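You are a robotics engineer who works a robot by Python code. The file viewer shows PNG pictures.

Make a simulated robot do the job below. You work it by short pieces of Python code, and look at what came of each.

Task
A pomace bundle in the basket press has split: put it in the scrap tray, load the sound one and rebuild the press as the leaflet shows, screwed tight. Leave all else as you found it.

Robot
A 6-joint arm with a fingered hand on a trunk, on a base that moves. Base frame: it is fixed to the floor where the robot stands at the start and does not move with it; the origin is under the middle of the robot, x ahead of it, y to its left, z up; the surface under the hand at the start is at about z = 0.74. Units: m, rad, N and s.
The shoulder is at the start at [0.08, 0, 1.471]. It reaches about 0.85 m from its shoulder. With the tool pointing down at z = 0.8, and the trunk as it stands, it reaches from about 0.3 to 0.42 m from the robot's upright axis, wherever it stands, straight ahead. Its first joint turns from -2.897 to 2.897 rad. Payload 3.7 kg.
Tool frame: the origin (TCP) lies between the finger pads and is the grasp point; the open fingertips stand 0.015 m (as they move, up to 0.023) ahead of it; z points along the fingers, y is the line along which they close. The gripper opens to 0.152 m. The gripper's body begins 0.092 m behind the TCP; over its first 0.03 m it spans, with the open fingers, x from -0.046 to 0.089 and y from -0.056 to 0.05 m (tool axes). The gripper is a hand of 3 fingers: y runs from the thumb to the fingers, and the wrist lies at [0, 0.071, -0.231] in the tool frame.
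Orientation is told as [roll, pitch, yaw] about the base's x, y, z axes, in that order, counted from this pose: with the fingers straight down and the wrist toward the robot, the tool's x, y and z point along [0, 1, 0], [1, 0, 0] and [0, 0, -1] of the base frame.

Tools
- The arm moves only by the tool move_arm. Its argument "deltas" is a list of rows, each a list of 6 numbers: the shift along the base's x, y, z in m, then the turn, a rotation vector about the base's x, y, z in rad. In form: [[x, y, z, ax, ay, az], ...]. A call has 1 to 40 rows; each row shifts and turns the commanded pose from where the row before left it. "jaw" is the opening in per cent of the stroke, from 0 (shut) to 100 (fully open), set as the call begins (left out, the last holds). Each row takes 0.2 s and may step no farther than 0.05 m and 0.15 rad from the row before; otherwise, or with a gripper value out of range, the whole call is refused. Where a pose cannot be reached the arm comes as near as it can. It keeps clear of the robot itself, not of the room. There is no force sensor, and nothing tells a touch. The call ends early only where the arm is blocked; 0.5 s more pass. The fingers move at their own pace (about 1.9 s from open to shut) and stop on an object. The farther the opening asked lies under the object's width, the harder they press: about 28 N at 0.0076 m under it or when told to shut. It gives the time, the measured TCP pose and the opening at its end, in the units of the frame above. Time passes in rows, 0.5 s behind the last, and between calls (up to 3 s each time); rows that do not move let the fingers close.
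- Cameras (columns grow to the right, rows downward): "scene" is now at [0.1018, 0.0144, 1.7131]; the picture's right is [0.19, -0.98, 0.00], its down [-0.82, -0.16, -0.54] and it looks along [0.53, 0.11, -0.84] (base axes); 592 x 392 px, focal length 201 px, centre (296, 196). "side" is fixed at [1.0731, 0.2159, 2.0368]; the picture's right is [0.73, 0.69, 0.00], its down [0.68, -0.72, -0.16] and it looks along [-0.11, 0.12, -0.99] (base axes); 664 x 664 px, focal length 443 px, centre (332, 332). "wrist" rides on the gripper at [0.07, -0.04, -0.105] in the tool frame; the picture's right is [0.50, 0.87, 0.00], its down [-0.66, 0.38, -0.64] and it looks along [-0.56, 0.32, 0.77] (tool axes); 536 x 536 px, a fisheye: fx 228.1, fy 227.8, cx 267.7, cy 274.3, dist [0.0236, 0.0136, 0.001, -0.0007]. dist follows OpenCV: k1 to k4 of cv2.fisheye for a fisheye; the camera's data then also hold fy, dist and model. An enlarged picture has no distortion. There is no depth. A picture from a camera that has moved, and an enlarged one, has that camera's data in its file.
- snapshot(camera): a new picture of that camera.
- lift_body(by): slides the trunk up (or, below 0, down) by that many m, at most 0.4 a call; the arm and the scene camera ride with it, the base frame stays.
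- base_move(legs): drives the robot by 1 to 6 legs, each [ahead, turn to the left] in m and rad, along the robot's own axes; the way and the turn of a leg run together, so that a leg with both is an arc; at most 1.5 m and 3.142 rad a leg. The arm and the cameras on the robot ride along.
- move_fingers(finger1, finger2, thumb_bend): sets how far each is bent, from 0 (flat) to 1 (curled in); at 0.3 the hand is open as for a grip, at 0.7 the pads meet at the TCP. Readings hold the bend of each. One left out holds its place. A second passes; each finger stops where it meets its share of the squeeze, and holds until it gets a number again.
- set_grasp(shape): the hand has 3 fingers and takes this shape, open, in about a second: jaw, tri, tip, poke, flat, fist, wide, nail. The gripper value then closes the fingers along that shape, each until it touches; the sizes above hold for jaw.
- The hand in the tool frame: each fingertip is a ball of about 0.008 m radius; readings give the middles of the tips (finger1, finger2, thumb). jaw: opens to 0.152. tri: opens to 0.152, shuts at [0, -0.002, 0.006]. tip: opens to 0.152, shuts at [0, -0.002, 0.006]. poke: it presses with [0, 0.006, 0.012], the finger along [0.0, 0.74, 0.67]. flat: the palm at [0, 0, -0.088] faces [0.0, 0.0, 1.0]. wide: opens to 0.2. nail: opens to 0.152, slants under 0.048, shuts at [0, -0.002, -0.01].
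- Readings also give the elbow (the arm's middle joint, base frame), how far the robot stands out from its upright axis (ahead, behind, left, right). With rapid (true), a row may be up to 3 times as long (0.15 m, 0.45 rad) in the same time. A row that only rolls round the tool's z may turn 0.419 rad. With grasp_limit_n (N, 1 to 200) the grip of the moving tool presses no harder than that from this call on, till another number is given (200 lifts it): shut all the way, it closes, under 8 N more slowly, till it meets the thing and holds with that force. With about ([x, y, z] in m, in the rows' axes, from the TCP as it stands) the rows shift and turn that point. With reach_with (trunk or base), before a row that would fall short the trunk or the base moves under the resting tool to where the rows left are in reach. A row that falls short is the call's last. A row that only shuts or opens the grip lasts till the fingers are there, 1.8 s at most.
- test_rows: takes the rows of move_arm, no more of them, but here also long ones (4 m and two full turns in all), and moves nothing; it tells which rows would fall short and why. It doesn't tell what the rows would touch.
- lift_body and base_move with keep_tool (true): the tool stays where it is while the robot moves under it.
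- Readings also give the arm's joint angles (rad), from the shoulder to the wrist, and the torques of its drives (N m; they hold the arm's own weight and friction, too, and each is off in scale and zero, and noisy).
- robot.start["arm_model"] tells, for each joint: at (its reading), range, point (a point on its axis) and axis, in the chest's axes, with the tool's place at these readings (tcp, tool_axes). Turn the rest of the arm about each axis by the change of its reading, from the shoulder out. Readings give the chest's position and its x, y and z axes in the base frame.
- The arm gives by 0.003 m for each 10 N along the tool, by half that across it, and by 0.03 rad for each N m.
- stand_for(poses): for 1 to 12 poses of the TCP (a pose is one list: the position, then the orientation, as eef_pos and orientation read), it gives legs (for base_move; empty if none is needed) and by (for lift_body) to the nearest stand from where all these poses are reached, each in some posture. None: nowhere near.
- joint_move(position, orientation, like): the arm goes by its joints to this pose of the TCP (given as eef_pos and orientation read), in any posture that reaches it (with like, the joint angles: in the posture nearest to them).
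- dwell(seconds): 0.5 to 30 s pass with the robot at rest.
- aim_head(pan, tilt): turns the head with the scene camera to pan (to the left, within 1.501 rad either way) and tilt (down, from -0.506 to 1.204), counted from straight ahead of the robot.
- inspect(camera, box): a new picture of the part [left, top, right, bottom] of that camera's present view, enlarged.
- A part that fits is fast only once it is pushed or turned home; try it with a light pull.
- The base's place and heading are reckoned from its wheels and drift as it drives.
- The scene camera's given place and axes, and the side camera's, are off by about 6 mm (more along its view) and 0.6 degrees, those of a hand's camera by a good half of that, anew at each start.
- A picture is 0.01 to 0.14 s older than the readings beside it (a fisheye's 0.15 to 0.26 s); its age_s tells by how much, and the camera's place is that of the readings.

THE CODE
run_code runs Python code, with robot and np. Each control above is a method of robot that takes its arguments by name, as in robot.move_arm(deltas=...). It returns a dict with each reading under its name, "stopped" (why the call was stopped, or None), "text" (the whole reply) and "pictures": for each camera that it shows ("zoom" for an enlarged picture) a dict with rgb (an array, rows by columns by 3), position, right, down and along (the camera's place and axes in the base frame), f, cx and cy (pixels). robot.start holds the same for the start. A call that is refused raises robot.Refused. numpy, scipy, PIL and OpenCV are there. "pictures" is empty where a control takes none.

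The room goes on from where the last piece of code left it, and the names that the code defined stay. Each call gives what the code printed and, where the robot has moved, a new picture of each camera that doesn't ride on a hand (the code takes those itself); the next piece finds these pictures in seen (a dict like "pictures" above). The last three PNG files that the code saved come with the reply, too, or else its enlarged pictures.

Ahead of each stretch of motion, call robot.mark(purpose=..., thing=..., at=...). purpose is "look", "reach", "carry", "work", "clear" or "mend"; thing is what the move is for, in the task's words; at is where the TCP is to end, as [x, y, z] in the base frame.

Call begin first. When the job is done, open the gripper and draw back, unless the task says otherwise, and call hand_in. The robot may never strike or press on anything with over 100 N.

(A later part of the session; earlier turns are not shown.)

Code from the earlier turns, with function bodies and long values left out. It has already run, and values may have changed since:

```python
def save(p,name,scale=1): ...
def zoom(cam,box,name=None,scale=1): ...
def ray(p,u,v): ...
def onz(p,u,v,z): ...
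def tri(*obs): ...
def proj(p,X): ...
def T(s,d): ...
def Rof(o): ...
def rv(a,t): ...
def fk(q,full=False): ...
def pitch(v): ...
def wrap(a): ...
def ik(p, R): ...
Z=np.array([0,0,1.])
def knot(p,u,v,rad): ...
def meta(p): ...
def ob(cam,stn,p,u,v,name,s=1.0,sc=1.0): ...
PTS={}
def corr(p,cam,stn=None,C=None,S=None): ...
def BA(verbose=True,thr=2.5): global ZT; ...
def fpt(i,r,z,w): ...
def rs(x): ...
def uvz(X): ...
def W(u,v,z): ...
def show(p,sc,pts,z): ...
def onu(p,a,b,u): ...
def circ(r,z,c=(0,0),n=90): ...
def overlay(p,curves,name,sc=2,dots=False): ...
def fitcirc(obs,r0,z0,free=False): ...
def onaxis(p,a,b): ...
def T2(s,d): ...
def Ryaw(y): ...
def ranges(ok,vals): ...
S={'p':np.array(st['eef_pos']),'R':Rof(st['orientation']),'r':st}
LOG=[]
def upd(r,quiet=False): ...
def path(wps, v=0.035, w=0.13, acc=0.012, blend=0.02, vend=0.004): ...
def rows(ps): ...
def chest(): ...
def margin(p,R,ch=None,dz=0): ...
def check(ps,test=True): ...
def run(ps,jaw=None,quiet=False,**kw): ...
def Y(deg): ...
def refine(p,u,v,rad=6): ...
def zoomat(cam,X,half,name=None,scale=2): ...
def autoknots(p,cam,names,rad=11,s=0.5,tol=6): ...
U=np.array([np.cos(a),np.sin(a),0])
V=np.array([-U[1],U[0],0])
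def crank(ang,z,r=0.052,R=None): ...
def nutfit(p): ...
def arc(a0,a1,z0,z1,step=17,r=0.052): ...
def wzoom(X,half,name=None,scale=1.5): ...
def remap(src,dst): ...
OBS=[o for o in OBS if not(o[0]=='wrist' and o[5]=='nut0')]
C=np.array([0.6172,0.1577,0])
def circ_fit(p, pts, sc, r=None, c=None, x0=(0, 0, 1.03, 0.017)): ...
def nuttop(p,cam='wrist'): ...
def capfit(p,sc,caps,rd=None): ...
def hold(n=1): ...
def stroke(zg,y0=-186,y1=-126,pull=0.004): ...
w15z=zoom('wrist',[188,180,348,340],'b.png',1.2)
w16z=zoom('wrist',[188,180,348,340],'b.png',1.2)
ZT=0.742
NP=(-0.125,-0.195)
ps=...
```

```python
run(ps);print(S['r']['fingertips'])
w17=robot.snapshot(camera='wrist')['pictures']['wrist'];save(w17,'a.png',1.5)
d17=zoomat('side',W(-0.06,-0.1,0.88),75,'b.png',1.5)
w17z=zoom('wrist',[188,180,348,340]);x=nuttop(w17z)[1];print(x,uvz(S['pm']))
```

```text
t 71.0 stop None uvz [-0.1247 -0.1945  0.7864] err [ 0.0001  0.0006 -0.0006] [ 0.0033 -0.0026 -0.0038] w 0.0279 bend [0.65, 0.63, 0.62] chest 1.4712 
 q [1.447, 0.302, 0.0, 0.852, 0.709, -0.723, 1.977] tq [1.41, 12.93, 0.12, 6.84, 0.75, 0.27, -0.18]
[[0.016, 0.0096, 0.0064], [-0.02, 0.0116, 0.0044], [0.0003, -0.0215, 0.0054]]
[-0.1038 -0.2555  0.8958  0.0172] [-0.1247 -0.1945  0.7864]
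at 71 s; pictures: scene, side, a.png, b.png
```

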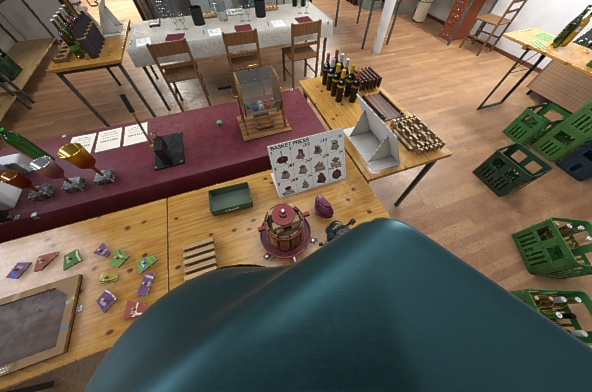

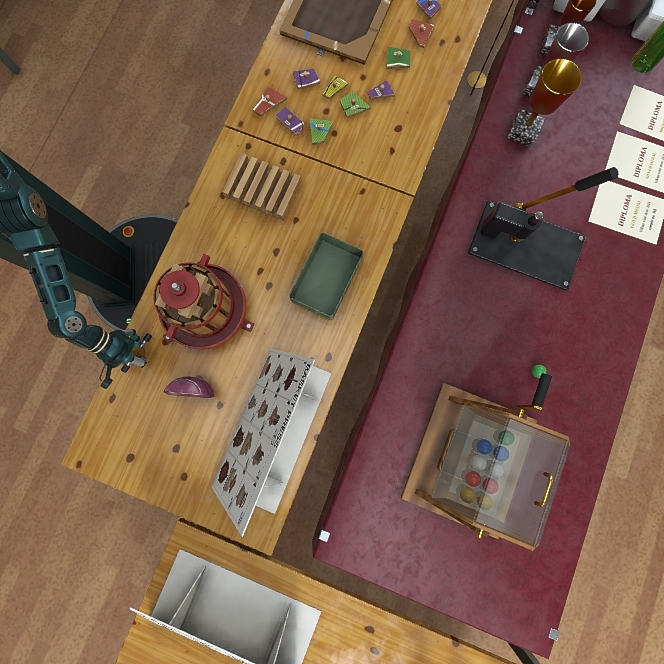

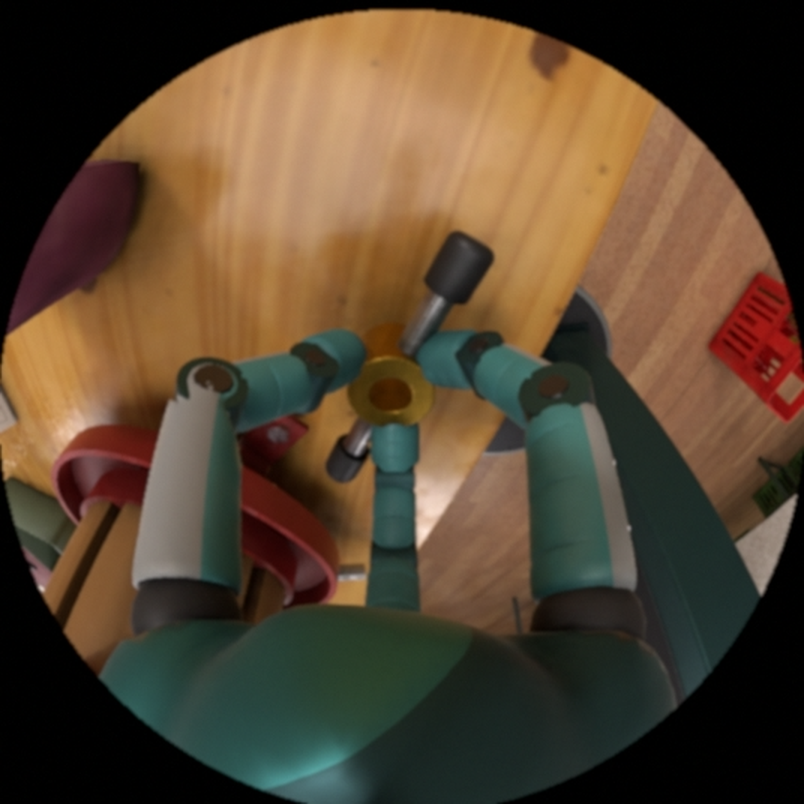

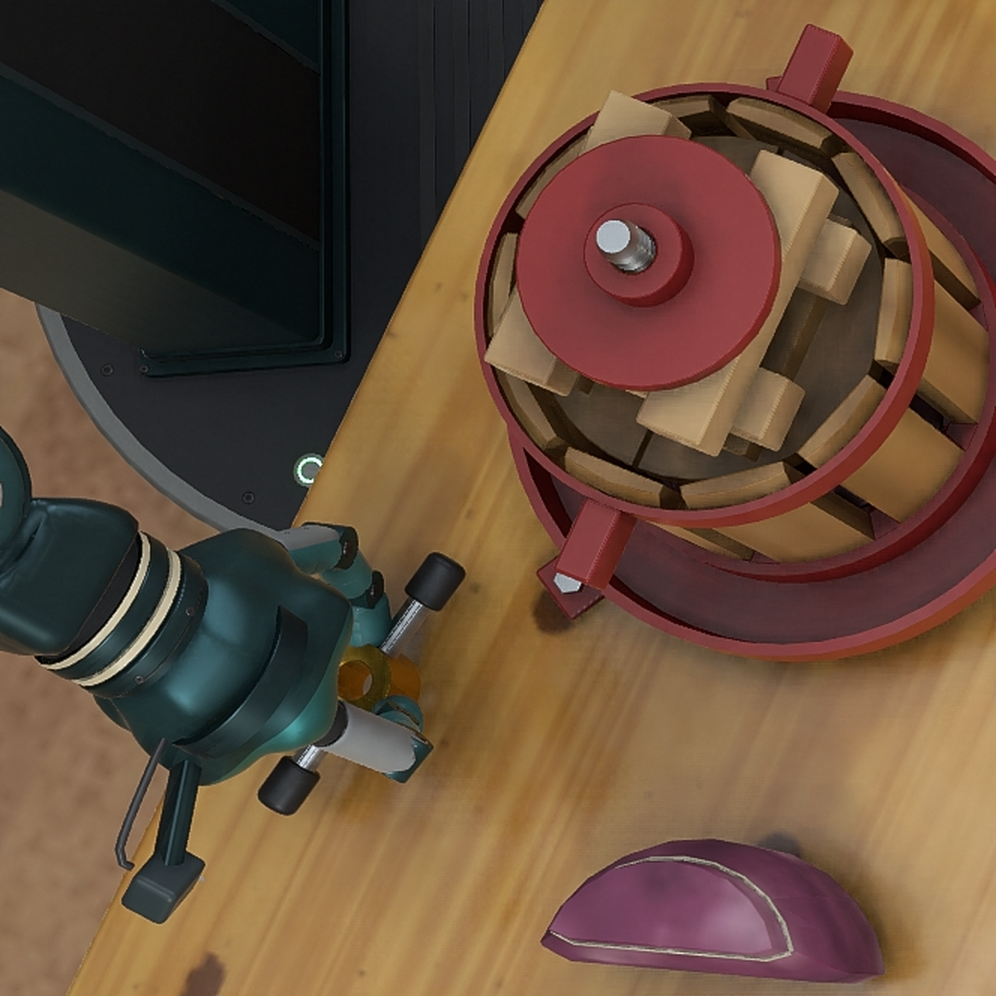

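```python
z=zoom('wrist',[160,260,220,320],'a.png',1)
ob('wrist',1,w17,281,434,'boltR',0.8,1.5);autoknots(w17,'wrist',['k15'],rad=24,s=1.0)
BA();print(PTS['boltR'],uvz(PTS['nut0']))
sp=zoomat('scene',W(0,0,1.01),12,'b.png',2);dp=zoomat('side',W(0,0,1.01),20,'c.png',1.2)
```

```text
skip k15
rms 0.5968708935509321 table 0.742047858433976
{'side': array([ 0.0074,  0.0031, -0.011 , -0.0055, -0.0022,  0.0019]), 'scene': array([ 0.0007,  0.0045, -0.0123, -0.0009,  0.0027,  0.0057]), 'wrist': array([ 0.0026,  0.0028, -0.0011,  0.0026, -0.0004, -0.0065])} {0: array([-0.0017,  0.0024,  0.0046])}
  out side 0 ubn1 [-1.8585 -2.8572]
[0.5959 0.02   0.7532] [-0.0007  0.0003  1.0287]
at 71 s; pictures: a.png, b.png, c.png
```

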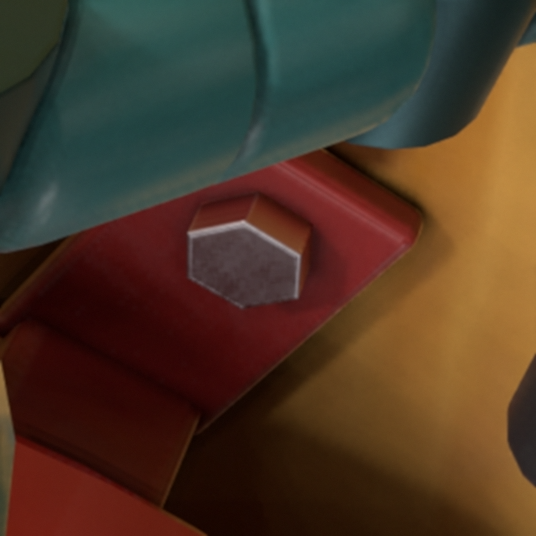

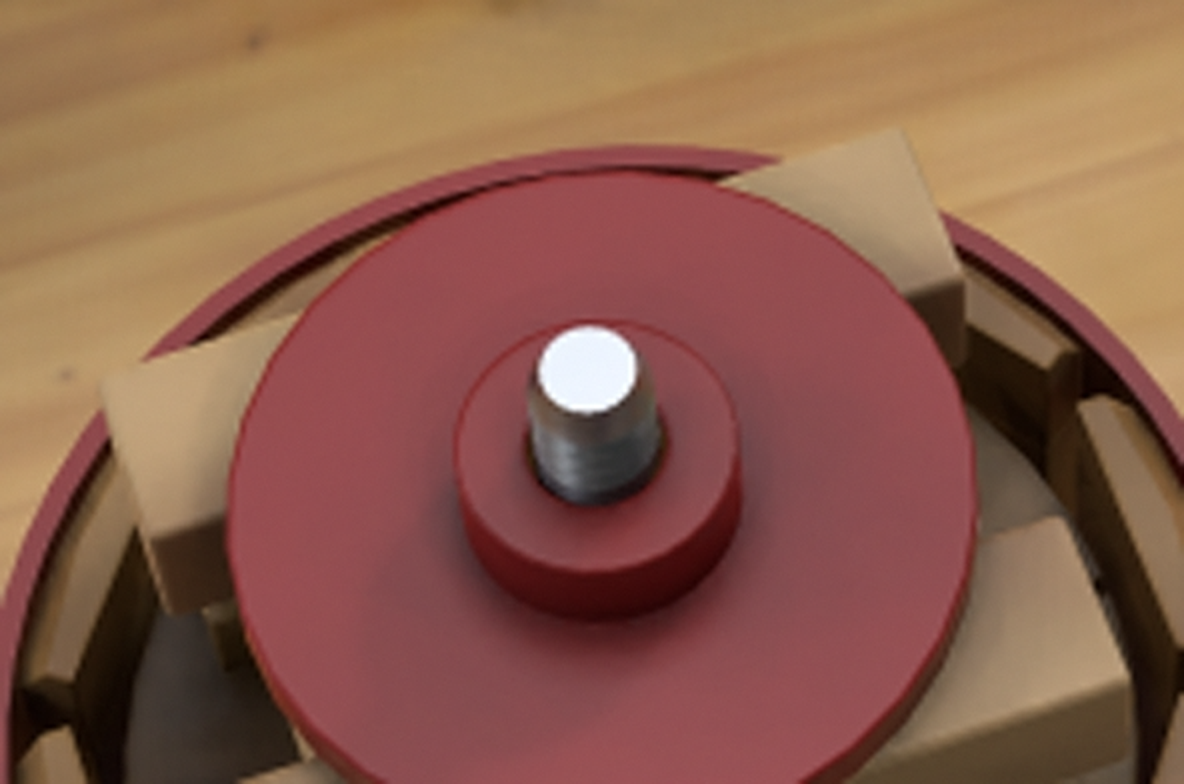

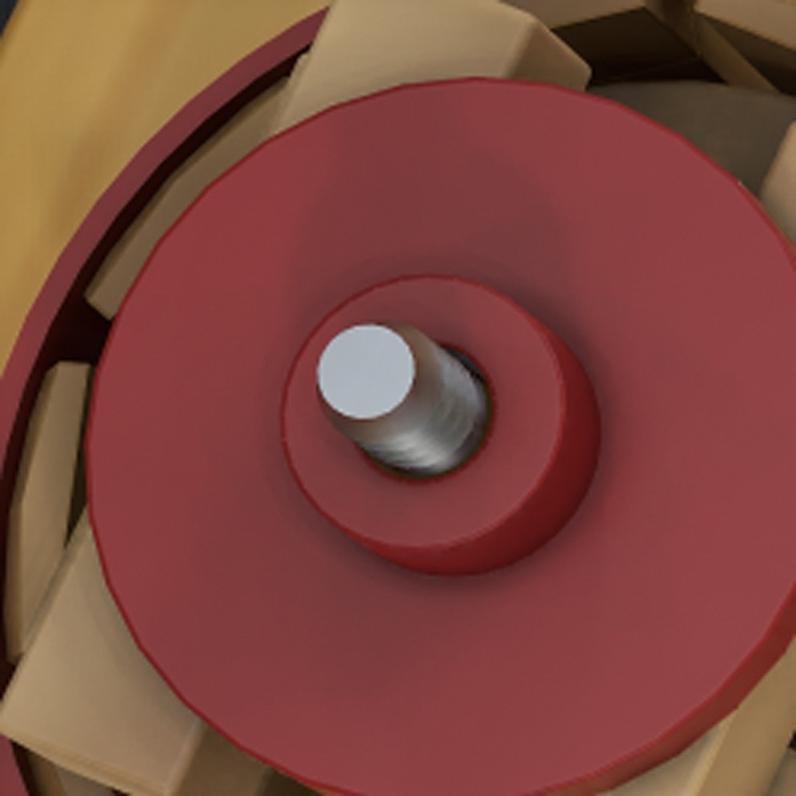

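```python
OBS=[o for o in OBS if not(o[0]=='wrist' and o[5]=='boltR')]
ob('wrist',1,z,243,265,'boltR',3);ob('scene',1,sp,588,370,'spin',1,2);ob('side',1,dp,366,371,'spin',1,1.2)
BA();print(PTS['boltR'],uvz(PTS['spin']),uvz(PTS['nut0']))
zn=ZT+0.0278
run(path([(W(*NP,zn),Y(-195))],v=0.008,vend=0.002));print(S['r']['fingertips'])
w18z=zoom('wrist',[188,180,348,340],'a.png',1.2)
```

```text
rms 0.5993386513139374 table 0.7425594583541849
{'side': array([ 0.0069,  0.0025, -0.0095, -0.0053, -0.002 ,  0.001 ]), 'scene': array([ 0.0012,  0.0047, -0.0109, -0.0005,  0.0019,  0.0048]), 'wrist': array([ 0.0026,  0.0028, -0.0011,  0.0023,  0.0001, -0.0073])} {0: array([-0.0015,  0.0022,  0.005 ])}
  out side 0 ubn1 [-1.8073 -2.9016]
[0.5964 0.0207 0.7548] [-0.0006  0.0002  1.0189] [-0.0005  0.0003  1.0288]
t 71.8 stop None uvz [-0.1253 -0.1951  0.7717] err [-0.0003 -0.0002  0.0013] [ 0.0016 -0.0048 -0.0038] w 0.0279 bend [0.65, 0.63, 0.62] chest 1.4712 
 q [1.447, 0.351, 0.0, 0.703, 0.792, -0.649, 1.868] tq [0.87, 12.7, -0.17, 6.76, 0.54, 0.11, -0.21]
[[0.016, 0.0096, 0.0064], [-0.02, 0.0116, 0.0044], [0.0003, -0.0215, 0.0054]]
at 72 s; pictures: scene, side, a.png
```

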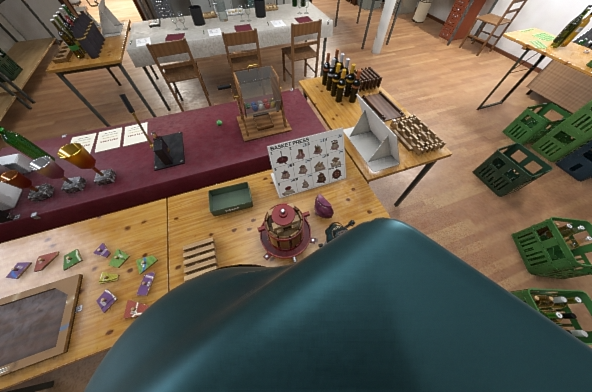

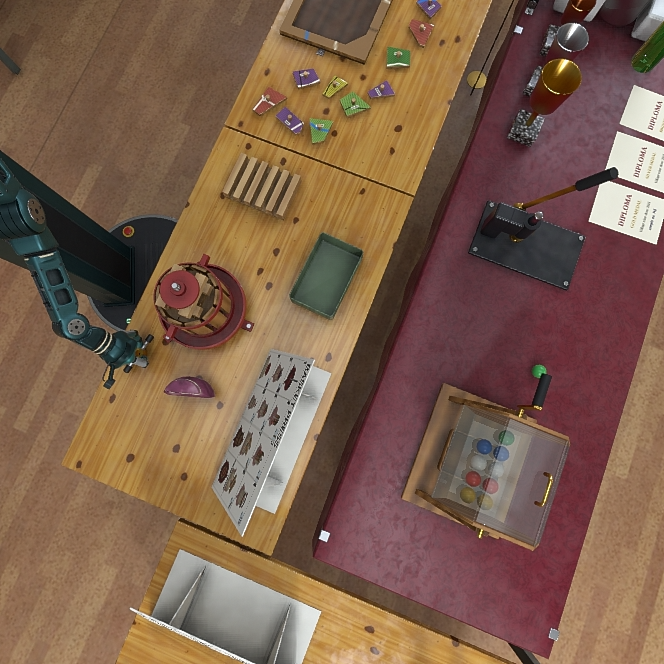

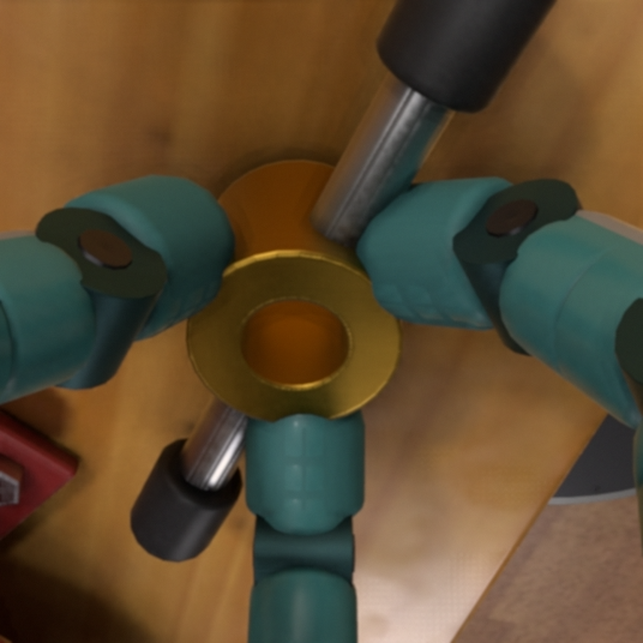

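```python
run([(W(*NP,zn-0.0025),Y(-195))]);print(S['r']['fingertips'])
```

```text
t 72.3 stop None uvz [-0.1241 -0.1949  0.7699] err [0.0007 0.0005 0.002 ] [ 0.0036 -0.0046 -0.0038] w 0.0279 bend [0.65, 0.63, 0.62] chest 1.4713 
 q [1.445, 0.358, 0.0, 0.679, 0.808, -0.637, 1.85] tq [0.69, 12.53, -0.25, 6.06, 0.22, 0.19, -0.15]
[[0.016, 0.0096, 0.0064], [-0.02, 0.0116, 0.0044], [0.0003, -0.0215, 0.0054]]
at 72 s; pictures: scene, side
```

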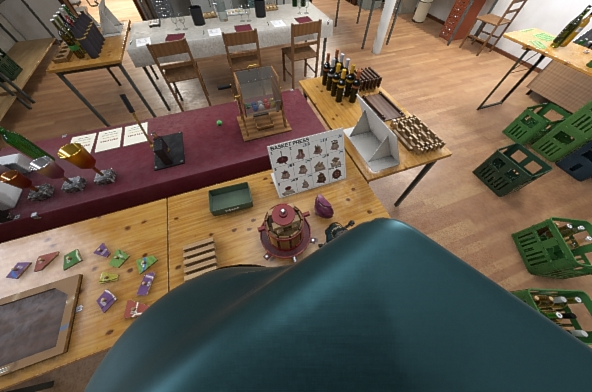

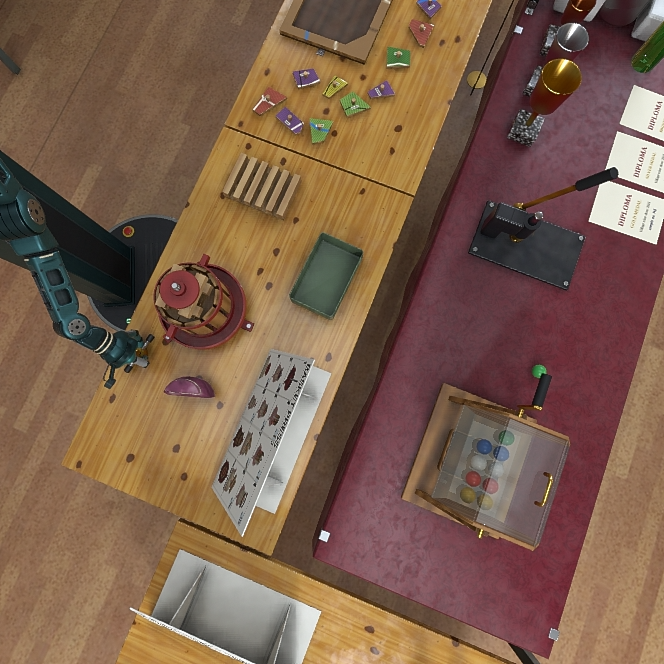

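```python
C=C-0.0005*U+0.0002*V
NUT_DOWN=dict(p=S['pm'].copy(),R=S['R'].copy())
robot.mark(purpose='clear',thing='press nut',at=list(map(float,S['p']+[0,0,0.05])))
run([(S['p']+[0,0,0.0015],S['R'])]+[(S['p']+[0,0,0.0015],S['R'])],jaw=38,quiet=True)
robot.mark(purpose='reach',thing='pressure disc',at=list(map(float,W(0,0,1.0))))
ps=path([(W(*NP,0.84),Y(-195)),(W(-0.11,-0.17,0.99),Y(-185)),(W(-0.06,-0.09,1.05),Y(-170)),(W(0,0,1.05),Y(-160)),(W(0,0,1.0005),Y(-160),0.02)],v=0.04,w=0.14,blend=0.015);check(ps,False)
run(ps);print(S['r']['fingertips'])
w19z=zoom('wrist',[168,160,368,360],'a.png',1.5)
dn=zoomat('side',W(*NP,0.76),35,'b.png',1)
```

```text
16 rows; margins [0.75 0.94 0.82 0.75 0.7  0.63 0.5  0.42 0.34 0.3  0.31 0.33 0.36 0.41 0.47 0.5 ]
t 77.1 stop None uvz [ 0.0002 -0.0004  1.0005] err [ 0.0003 -0.0003  0.    ] [ 0.0046  0.0054 -0.0037] w 0.0579 bend [0.55, 0.55, 0.55] chest 1.4712 
 q [0.89, 0.218, 0.0, 1.819, 0.473, -1.51, 2.466] tq [1.23, 10.47, 0.13, 6.44, 0.47, 0.43, -0.2]
[[0.0322, 0.0188, 0.0068], [-0.0324, 0.0194, 0.0063], [-0.0006, -0.0376, 0.006]]
at 77 s; pictures: scene, side, a.png, b.png
```

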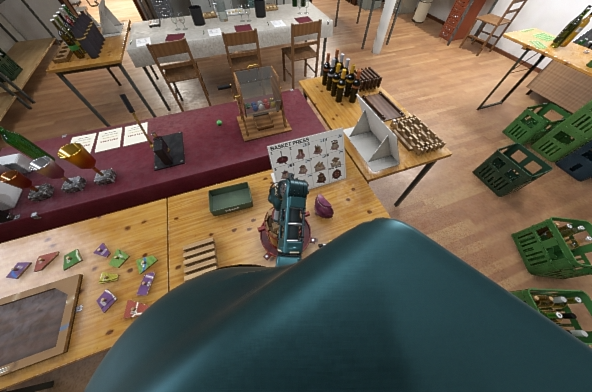

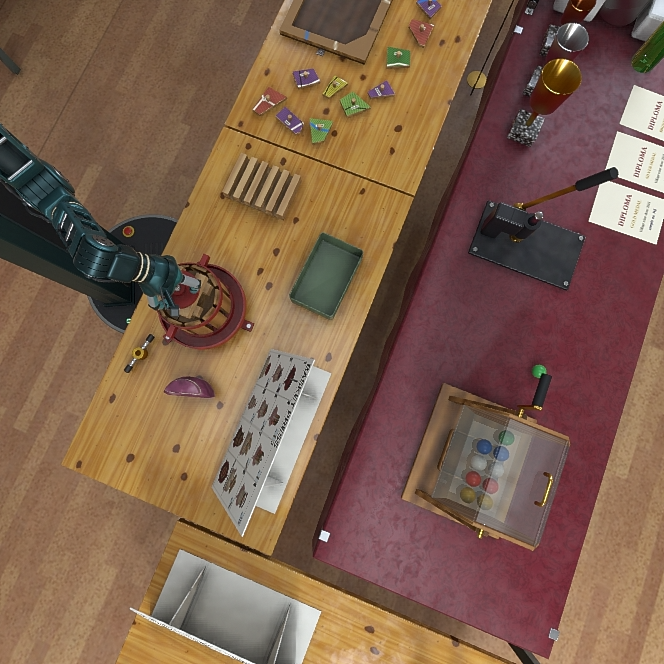

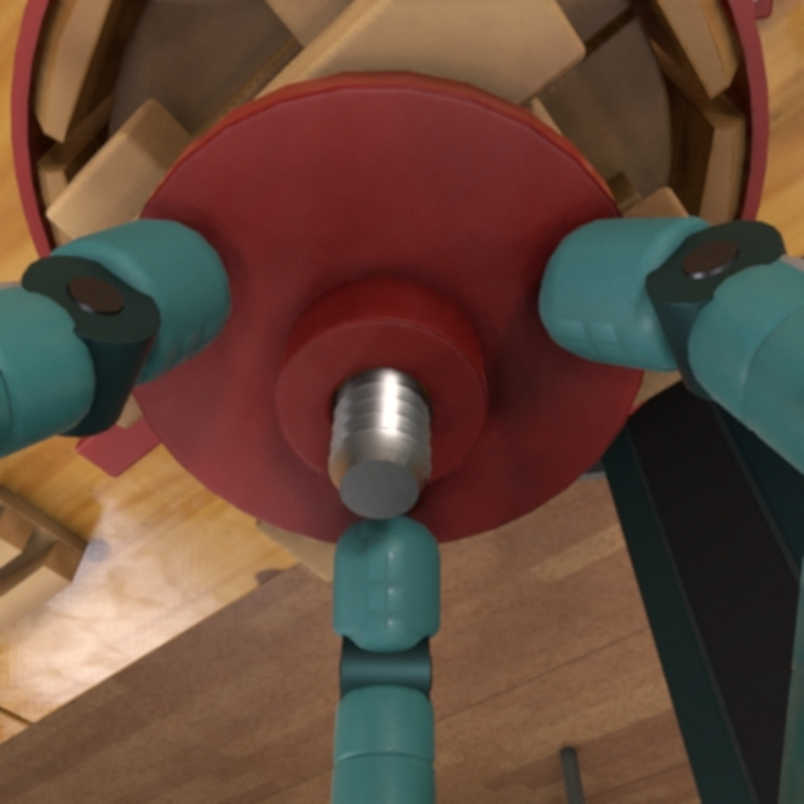

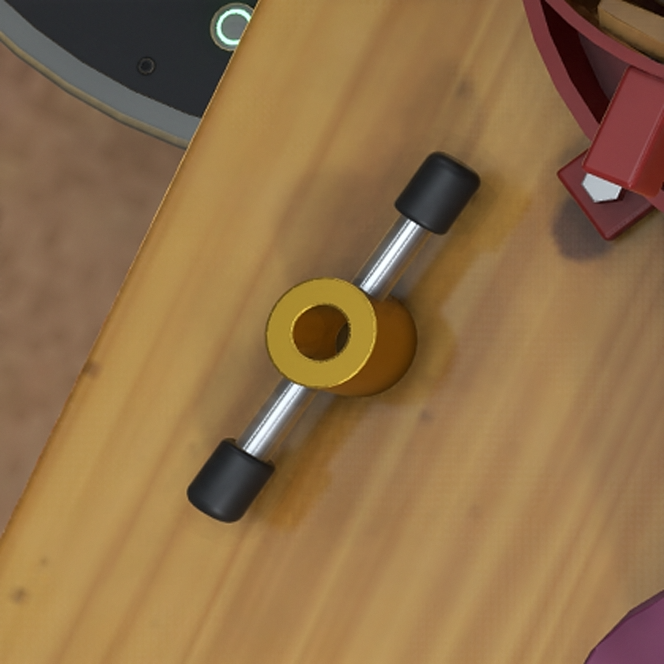

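```python
ob('wrist',1,w19z,379,489,'spin',2,1.5);BA();print(uvz(PTS['spin']))
cn=corr(dn,'side');print('nut',uvz(onz(cn,321,333,ZT+0.03)),'edge',uvz(onz(cn,200,135,ZT)),uvz(onz(cn,3,535,ZT)))
robot.mark(purpose='carry',thing='pressure disc',at=list(map(float,W(-0.135,0.29,0.767))))
run(hold(1),jaw=0,grasp_limit_n=18);print(S['r']['fingertips']);DISC_AT=dict(p=S['pm'].copy(),R=S['Rm'].copy(),tips=S['r']['fingertips'])
w20z=zoom('wrist',[168,160,368,360],'a.png',1.2)
run(path([(W(0,0,1.054),Y(-160))],v=0.012));print(S['r']['fingertips'])
w21z=zoom('wrist',[168,160,368,360],'b.png',1.2)
```

```text
rms 0.6143324235781535 table 0.7426136598946121
{'side': array([ 0.0079,  0.0028, -0.0095, -0.0051, -0.0028,  0.001 ]), 'scene': array([ 0.0009,  0.0041, -0.0112, -0.0011,  0.0021,  0.0048]), 'wrist': array([ 0.0031,  0.0028, -0.0012,  0.0021, -0.0007, -0.0081])} {0: array([-0.0015,  0.0022,  0.0049])}
  out side 0 ubn1 [-1.9925 -2.9831]
[0.0001 0.0001 1.0191]
nut [-0.1217 -0.1945  0.7726] edge [-0.1979 -0.1541  0.7426] [-0.1995 -0.2899  0.7426]
t 78.8 stop None uvz [0.0004 0.0001 0.9998] err [ 0.0003  0.0002 -0.0007] [ 0.0046  0.0054 -0.0057] w 0.0302 bend [0.63, 0.61, 0.62] chest 1.4712 
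 q [0.89, 0.218, 0.0, 1.817, 0.473, -1.506, 2.464] tq [1.29, 10.65, 0.23, 6.93, 0.36, 0.26, -0.16]
[[0.0188, 0.0111, 0.0066], [-0.0218, 0.0121, 0.0055], [-0.0006, -0.0218, 0.0063]]
t 80.2 stop None uvz [-0.0007 -0.0009  1.0558] err [-0.0003 -0.0011  0.0018] [ 0.0037  0.0033 -0.0057] w 0.0302 bend [0.63, 0.62, 0.62] chest 1.4712 
 q [0.89, 0.284, 0.0, 1.948, 0.476, -1.682, 2.553] tq [0.74, 14.35, 0.19, 7.71, 0.64, 0.59, -0.15]
[[0.0188, 0.0111, 0.0066], [-0.0208, 0.0122, 0.005], [-0.0006, -0.0218, 0.0063]]
at 80 s; pictures: scene, side, a.png, b.png
```

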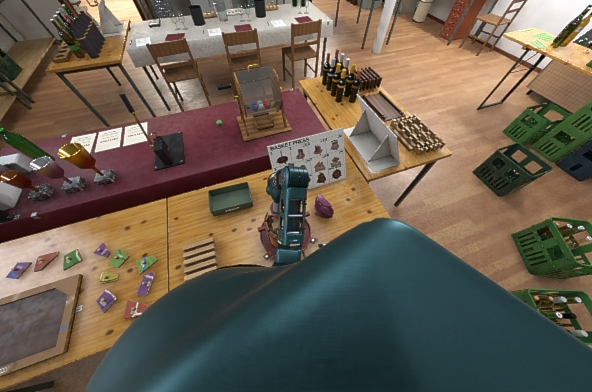

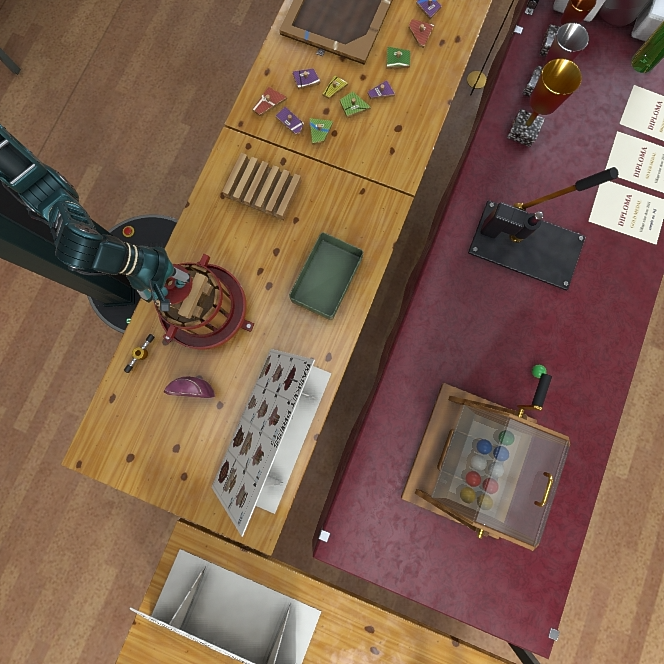

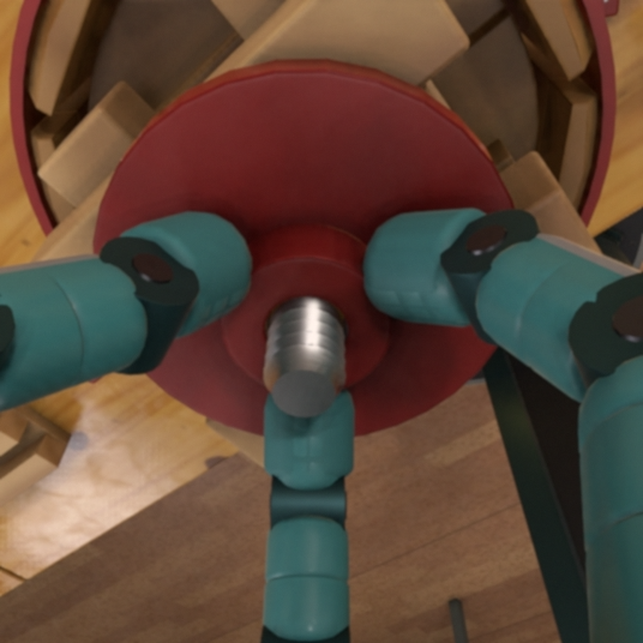

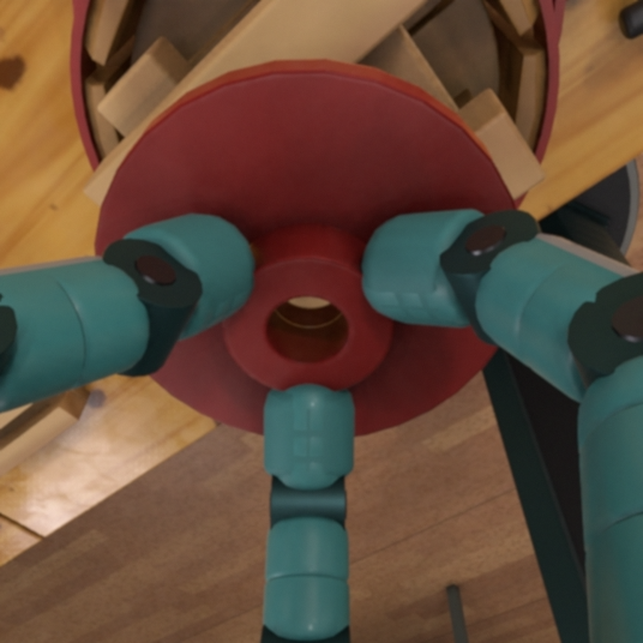

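```python
DP=(-0.137,0.29)
ps=path([(W(-0.05,0.12,1.045),Y(-145)),(W(-0.125,0.26,0.96),Y(-118)),(W(*DP,0.86),Y(-112)),(W(*DP,0.785),Y(-112)),(W(*DP,0.764),Y(-112),0.008)],v=0.04,w=0.14,blend=0.02,vend=0.002);check(ps,False)
run(ps);print(S['r']['fingertips']);DISC_DOWN=dict(p=S['pm'].copy(),R=S['R'].copy())
w22z=zoom('wrist',[168,160,368,360],'a.png',1)
sp=zoomat('scene',W(0,0,0.96),24,'b.png',2);dp=zoomat('side',W(0,0,0.96),42,'c.png',1.5)
```

```text
18 rows; margins [0.33 0.31 0.3  0.29 0.31 0.36 0.39 0.42 0.46 0.56 0.69 0.77 0.85 0.93 0.97 1.   1.03 1.06]
t 84.3 stop None uvz [-0.1366  0.2893  0.768 ] err [ 0.0006 -0.0005  0.004 ] [ 0.005   0.005  -0.0044] w 0.0308 bend [0.63, 0.62, 0.62] chest 1.4709 
 q [0.049, -0.045, 0.0, 1.223, 0.71, -0.773, 1.951] tq [1.13, 6.3, -0.01, 5.45, 0.44, 0.24, -0.26]
[[0.019, 0.0108, 0.0044], [-0.0205, 0.0114, 0.0054], [-0.0006, -0.0218, 0.0063]]
at 84 s; pictures: scene, side, a.png, b.png, c.png
```

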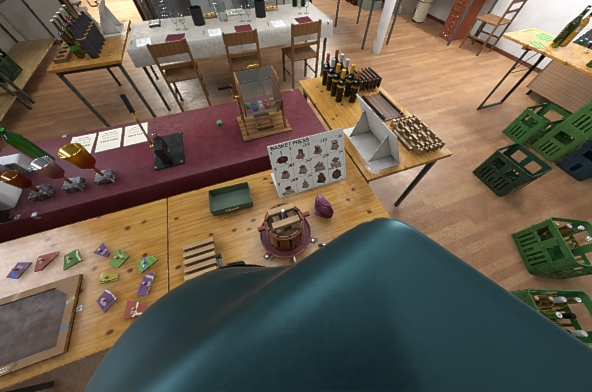

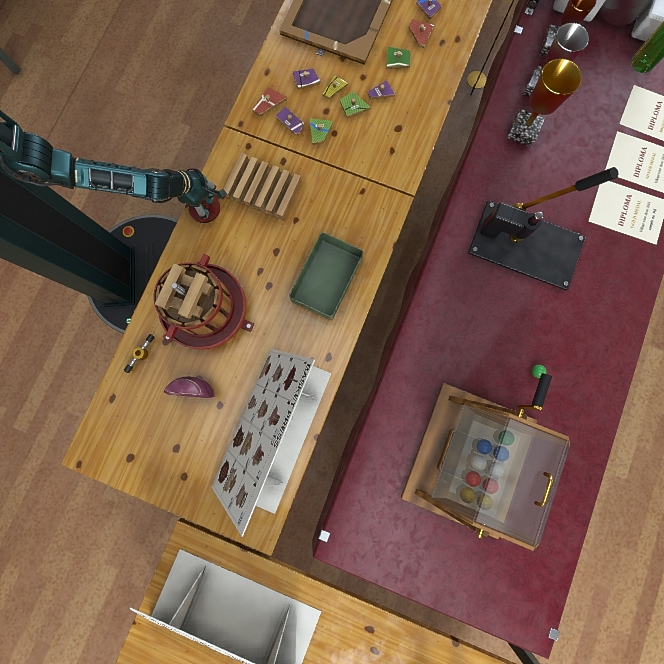

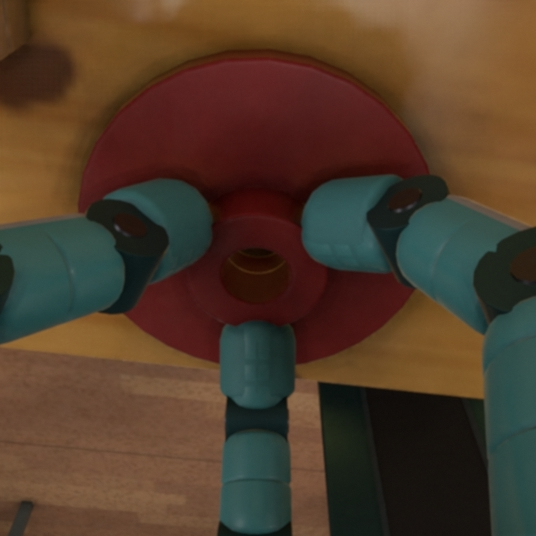

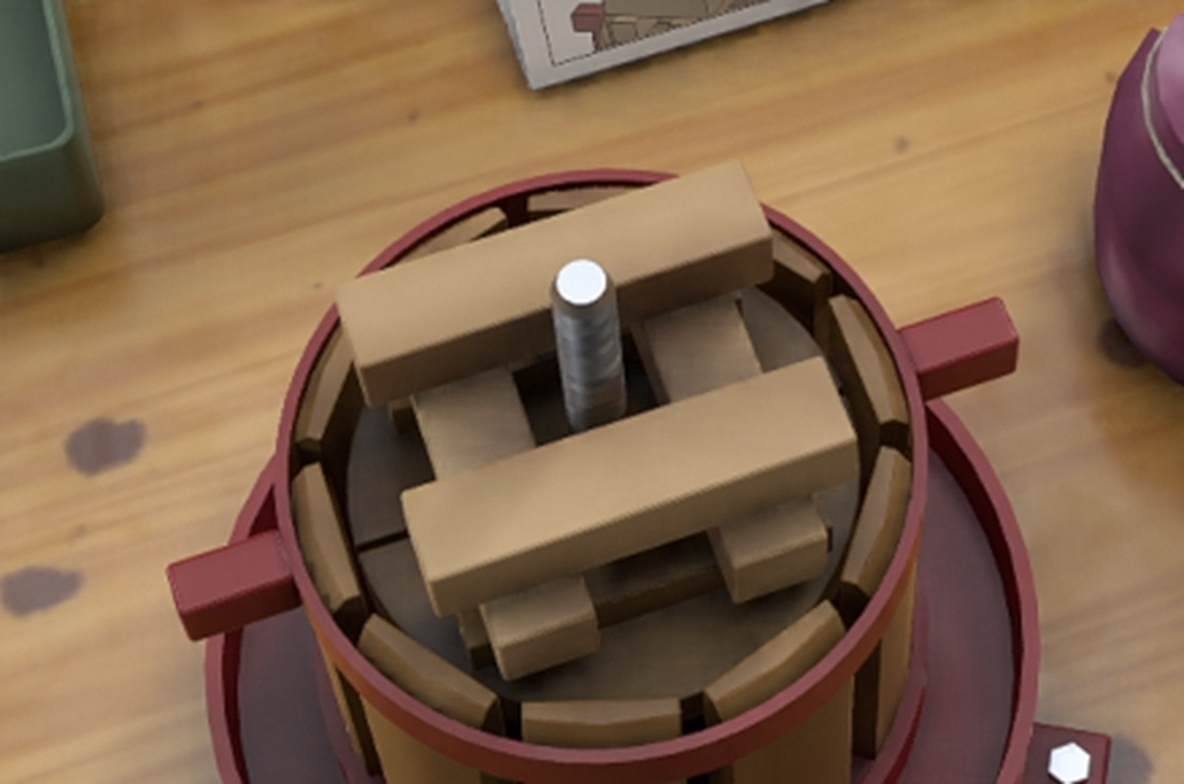

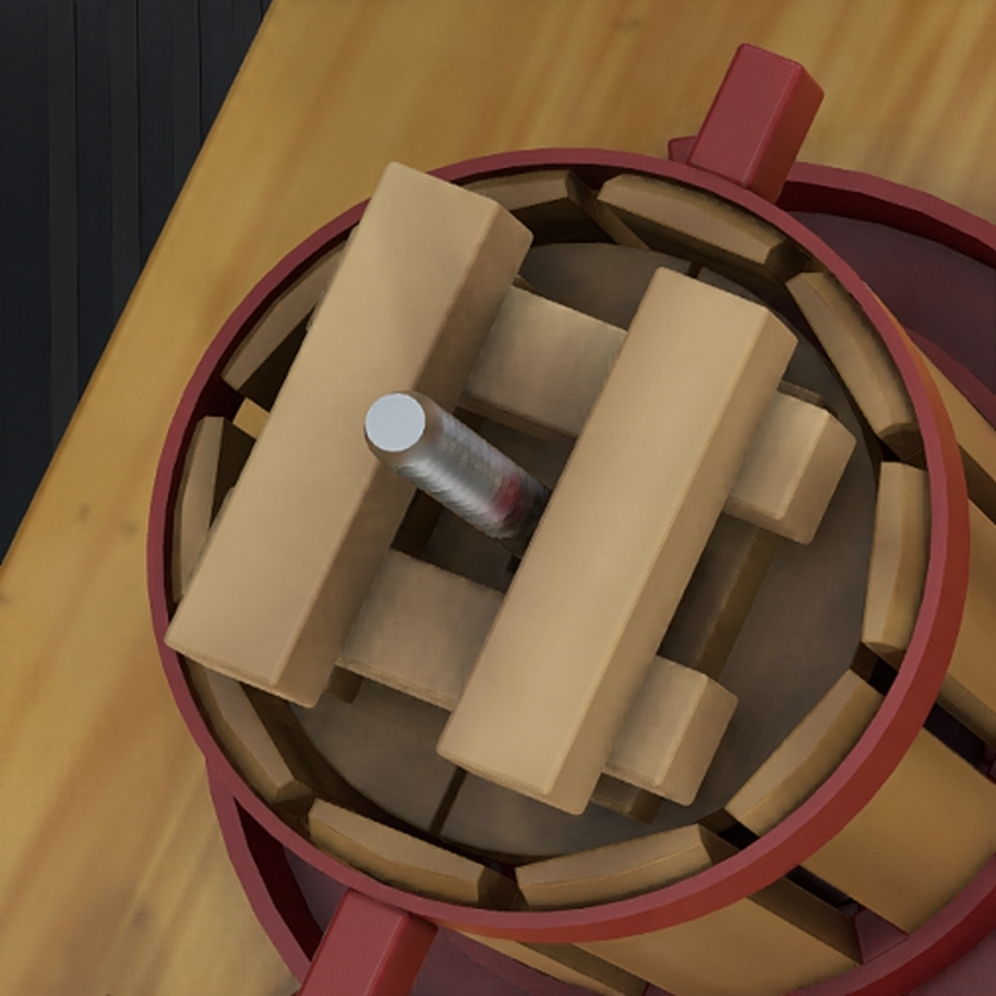

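```python
print(capfit(w19z,1.5,[(2,'B',(95,295)),(0,'B',(712,260))],[l for l in LOG if abs(l['time_s']-77.1)<0.06][0]))
def dirv(a): a=np.radians(a);return np.cos(a)*U+np.sin(a)*V
robot.mark(purpose='clear',thing='pressure disc',at=list(map(float,S['p']+[0,0,0.05])))
run([(S['p']+[0,0,0.004],S['R'])]*2,jaw=38,quiet=True)
G1=W(0.024,0,0.973)
robot.mark(purpose='reach',thing='upper block',at=list(map(float,G1)))
ps=path([(W(*DP,0.86),Y(-112)),(W(-0.10,0.24,0.97),Y(-125)),(W(0.0,0.12,1.04),Y(-165)),(W(0.027,0,1.04),Y(-180)),(G1,Y(-180),0.02)],v=0.04,w=0.14,blend=0.015);check(ps,False)
run(ps);print(S['r']['fingertips'])
w23z=zoom('wrist',[148,140,388,380],'a.png',1.5)
dp2=zoomat('side',W(0,0,0.96),42,'c.png',1.2)
```

```text
[(2, 'B', 0.0477, -0.0201), (0, 'B', 0.0533, -0.0152)]
20 rows; margins [0.99 0.92 0.83 0.74 0.67 0.59 0.5  0.45 0.38 0.3  0.22 0.14 0.13 0.14 0.14 0.15 0.16 0.18 0.19 0.2 ]
t 89.9 stop None uvz [ 0.0237 -0.0018  0.973 ] err [ 0.0004 -0.0018  0.    ] [ 0.0076 -0.0002 -0.0016] w 0.0575 bend [0.55, 0.55, 0.55] chest 1.4708 
 q [0.81, 0.22, 0.0, 1.705, 0.241, -1.267, 2.796] tq [1.05, 11.9, -0.14, 6.38, 0.23, 0.5, -0.2]
[[0.0311, 0.0186, 0.0055], [-0.033, 0.0199, 0.0065], [0.0003, -0.0371, 0.0062]]
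at 90 s; pictures: scene, side, a.png, c.png
```

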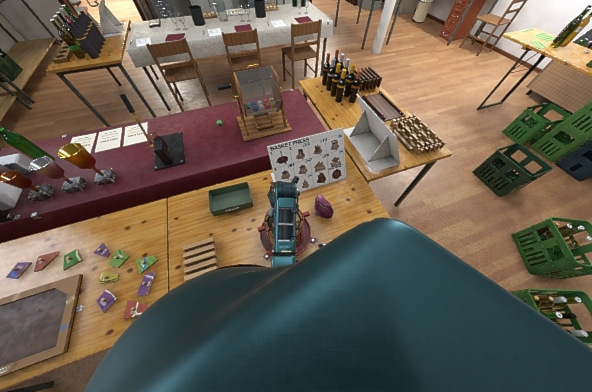

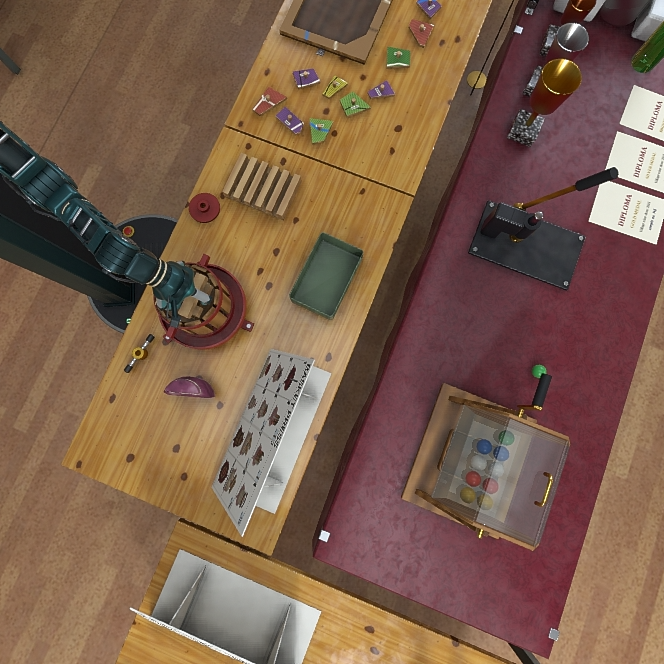

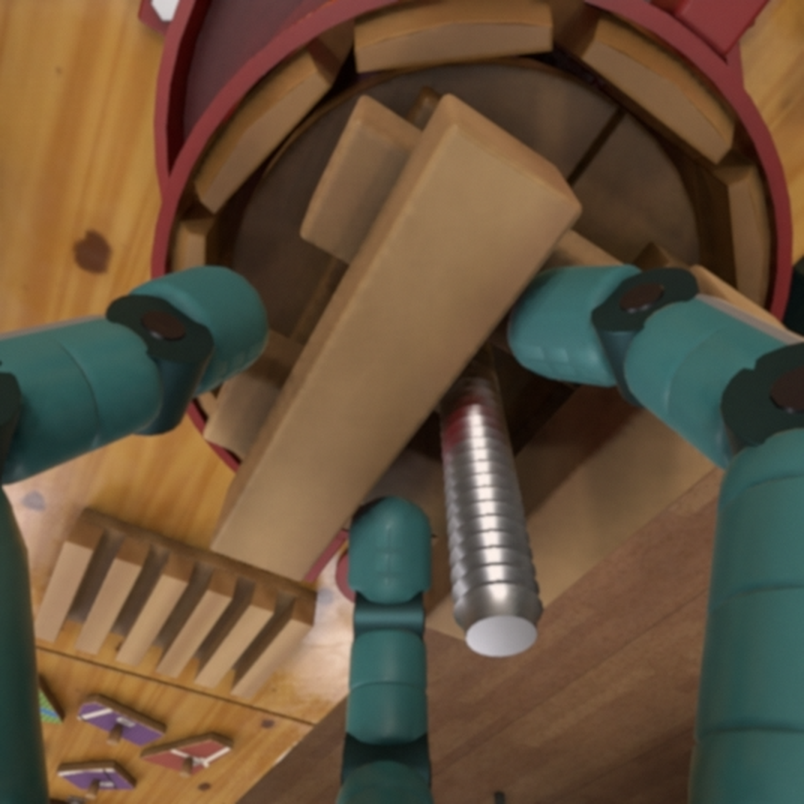

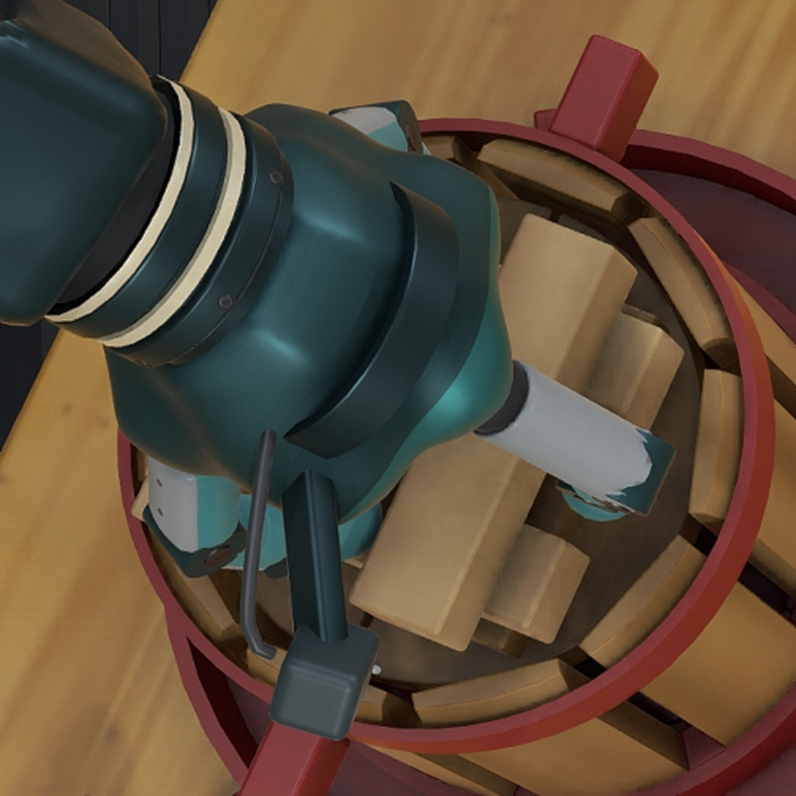

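```python
ob('wrist',1,w23z,501,636,'spin',2,1.5);ob('wrist',1,w23z,356,72,'st2',2,1.5)
robot.mark(purpose='carry',thing='upper block',at=list(map(float,W(0,0.25,0.762))))
run(hold(1),jaw=0,grasp_limit_n=14);print(S['r']['fingertips']);B1_AT=dict(p=S['pm'].copy(),tips=S['r']['fingertips'])
w24z=zoom('wrist',[148,140,388,380],'a.png',1)
K=W(-0.02,0.235,0);KA=35
D1=K+0.024*dirv(KA)+0.7625*Z
ps=path([(W(0.028,0,0.988),Y(-180),0.012),(W(0.05,0.015,1.01),Y(-177)),(W(0.04,0.15,1.0),Y(-158)),(D1+[0,0,0.17],Y(-145)),(D1+[0,0,0.02],Y(-145)),(D1,Y(-145),0.008)],v=0.04,w=0.14,blend=0.012,vend=0.002);check(ps,False)
run(ps);print(S['r']['fingertips']);B1_DOWN=dict(p=S['pm'].copy(),R=S['R'].copy())
w25z=zoom('wrist',[148,140,388,380],'b.png',1)
```

```text
t 91.4 stop None uvz [ 0.0239 -0.0017  0.9732] err [ 0.0006 -0.0017  0.0002] [ 0.0076 -0.0002 -0.0016] w 0.0355 bend [0.61, 0.62, 0.61] chest 1.471 
 q [0.81, 0.22, 0.0, 1.707, 0.241, -1.267, 2.796] tq [0.85, 11.17, 0.04, 6.91, 0.12, 0.5, -0.17]
[[0.0233, 0.0132, 0.0063], [-0.02, 0.0131, 0.0057], [0.0001, -0.0272, 0.0067]]
18 rows; margins [0.2  0.19 0.18 0.19 0.2  0.21 0.22 0.23 0.24 0.25 0.29 0.34 0.41 0.48 0.54 0.58 0.62 0.67]
t 95.5 stop None uvz [-0.0002  0.2476  0.7639] err [ 0.0005 -0.001   0.0014] [ 0.0039  0.0023 -0.0035] w 0.0342 bend [0.65, 0.66, 0.6] chest 1.471 
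 q [0.215, 0.298, 0.0, 0.749, 0.576, -0.443, 2.328] tq [0.76, 11.89, -0.27, 5.04, 0.26, 0.4, -0.22]
[[0.0158, 0.0089, 0.0036], [-0.016, 0.0093, 0.0036], [0.0001, -0.0272, 0.0067]]
at 95 s; pictures: scene, side, a.png, b.png
```

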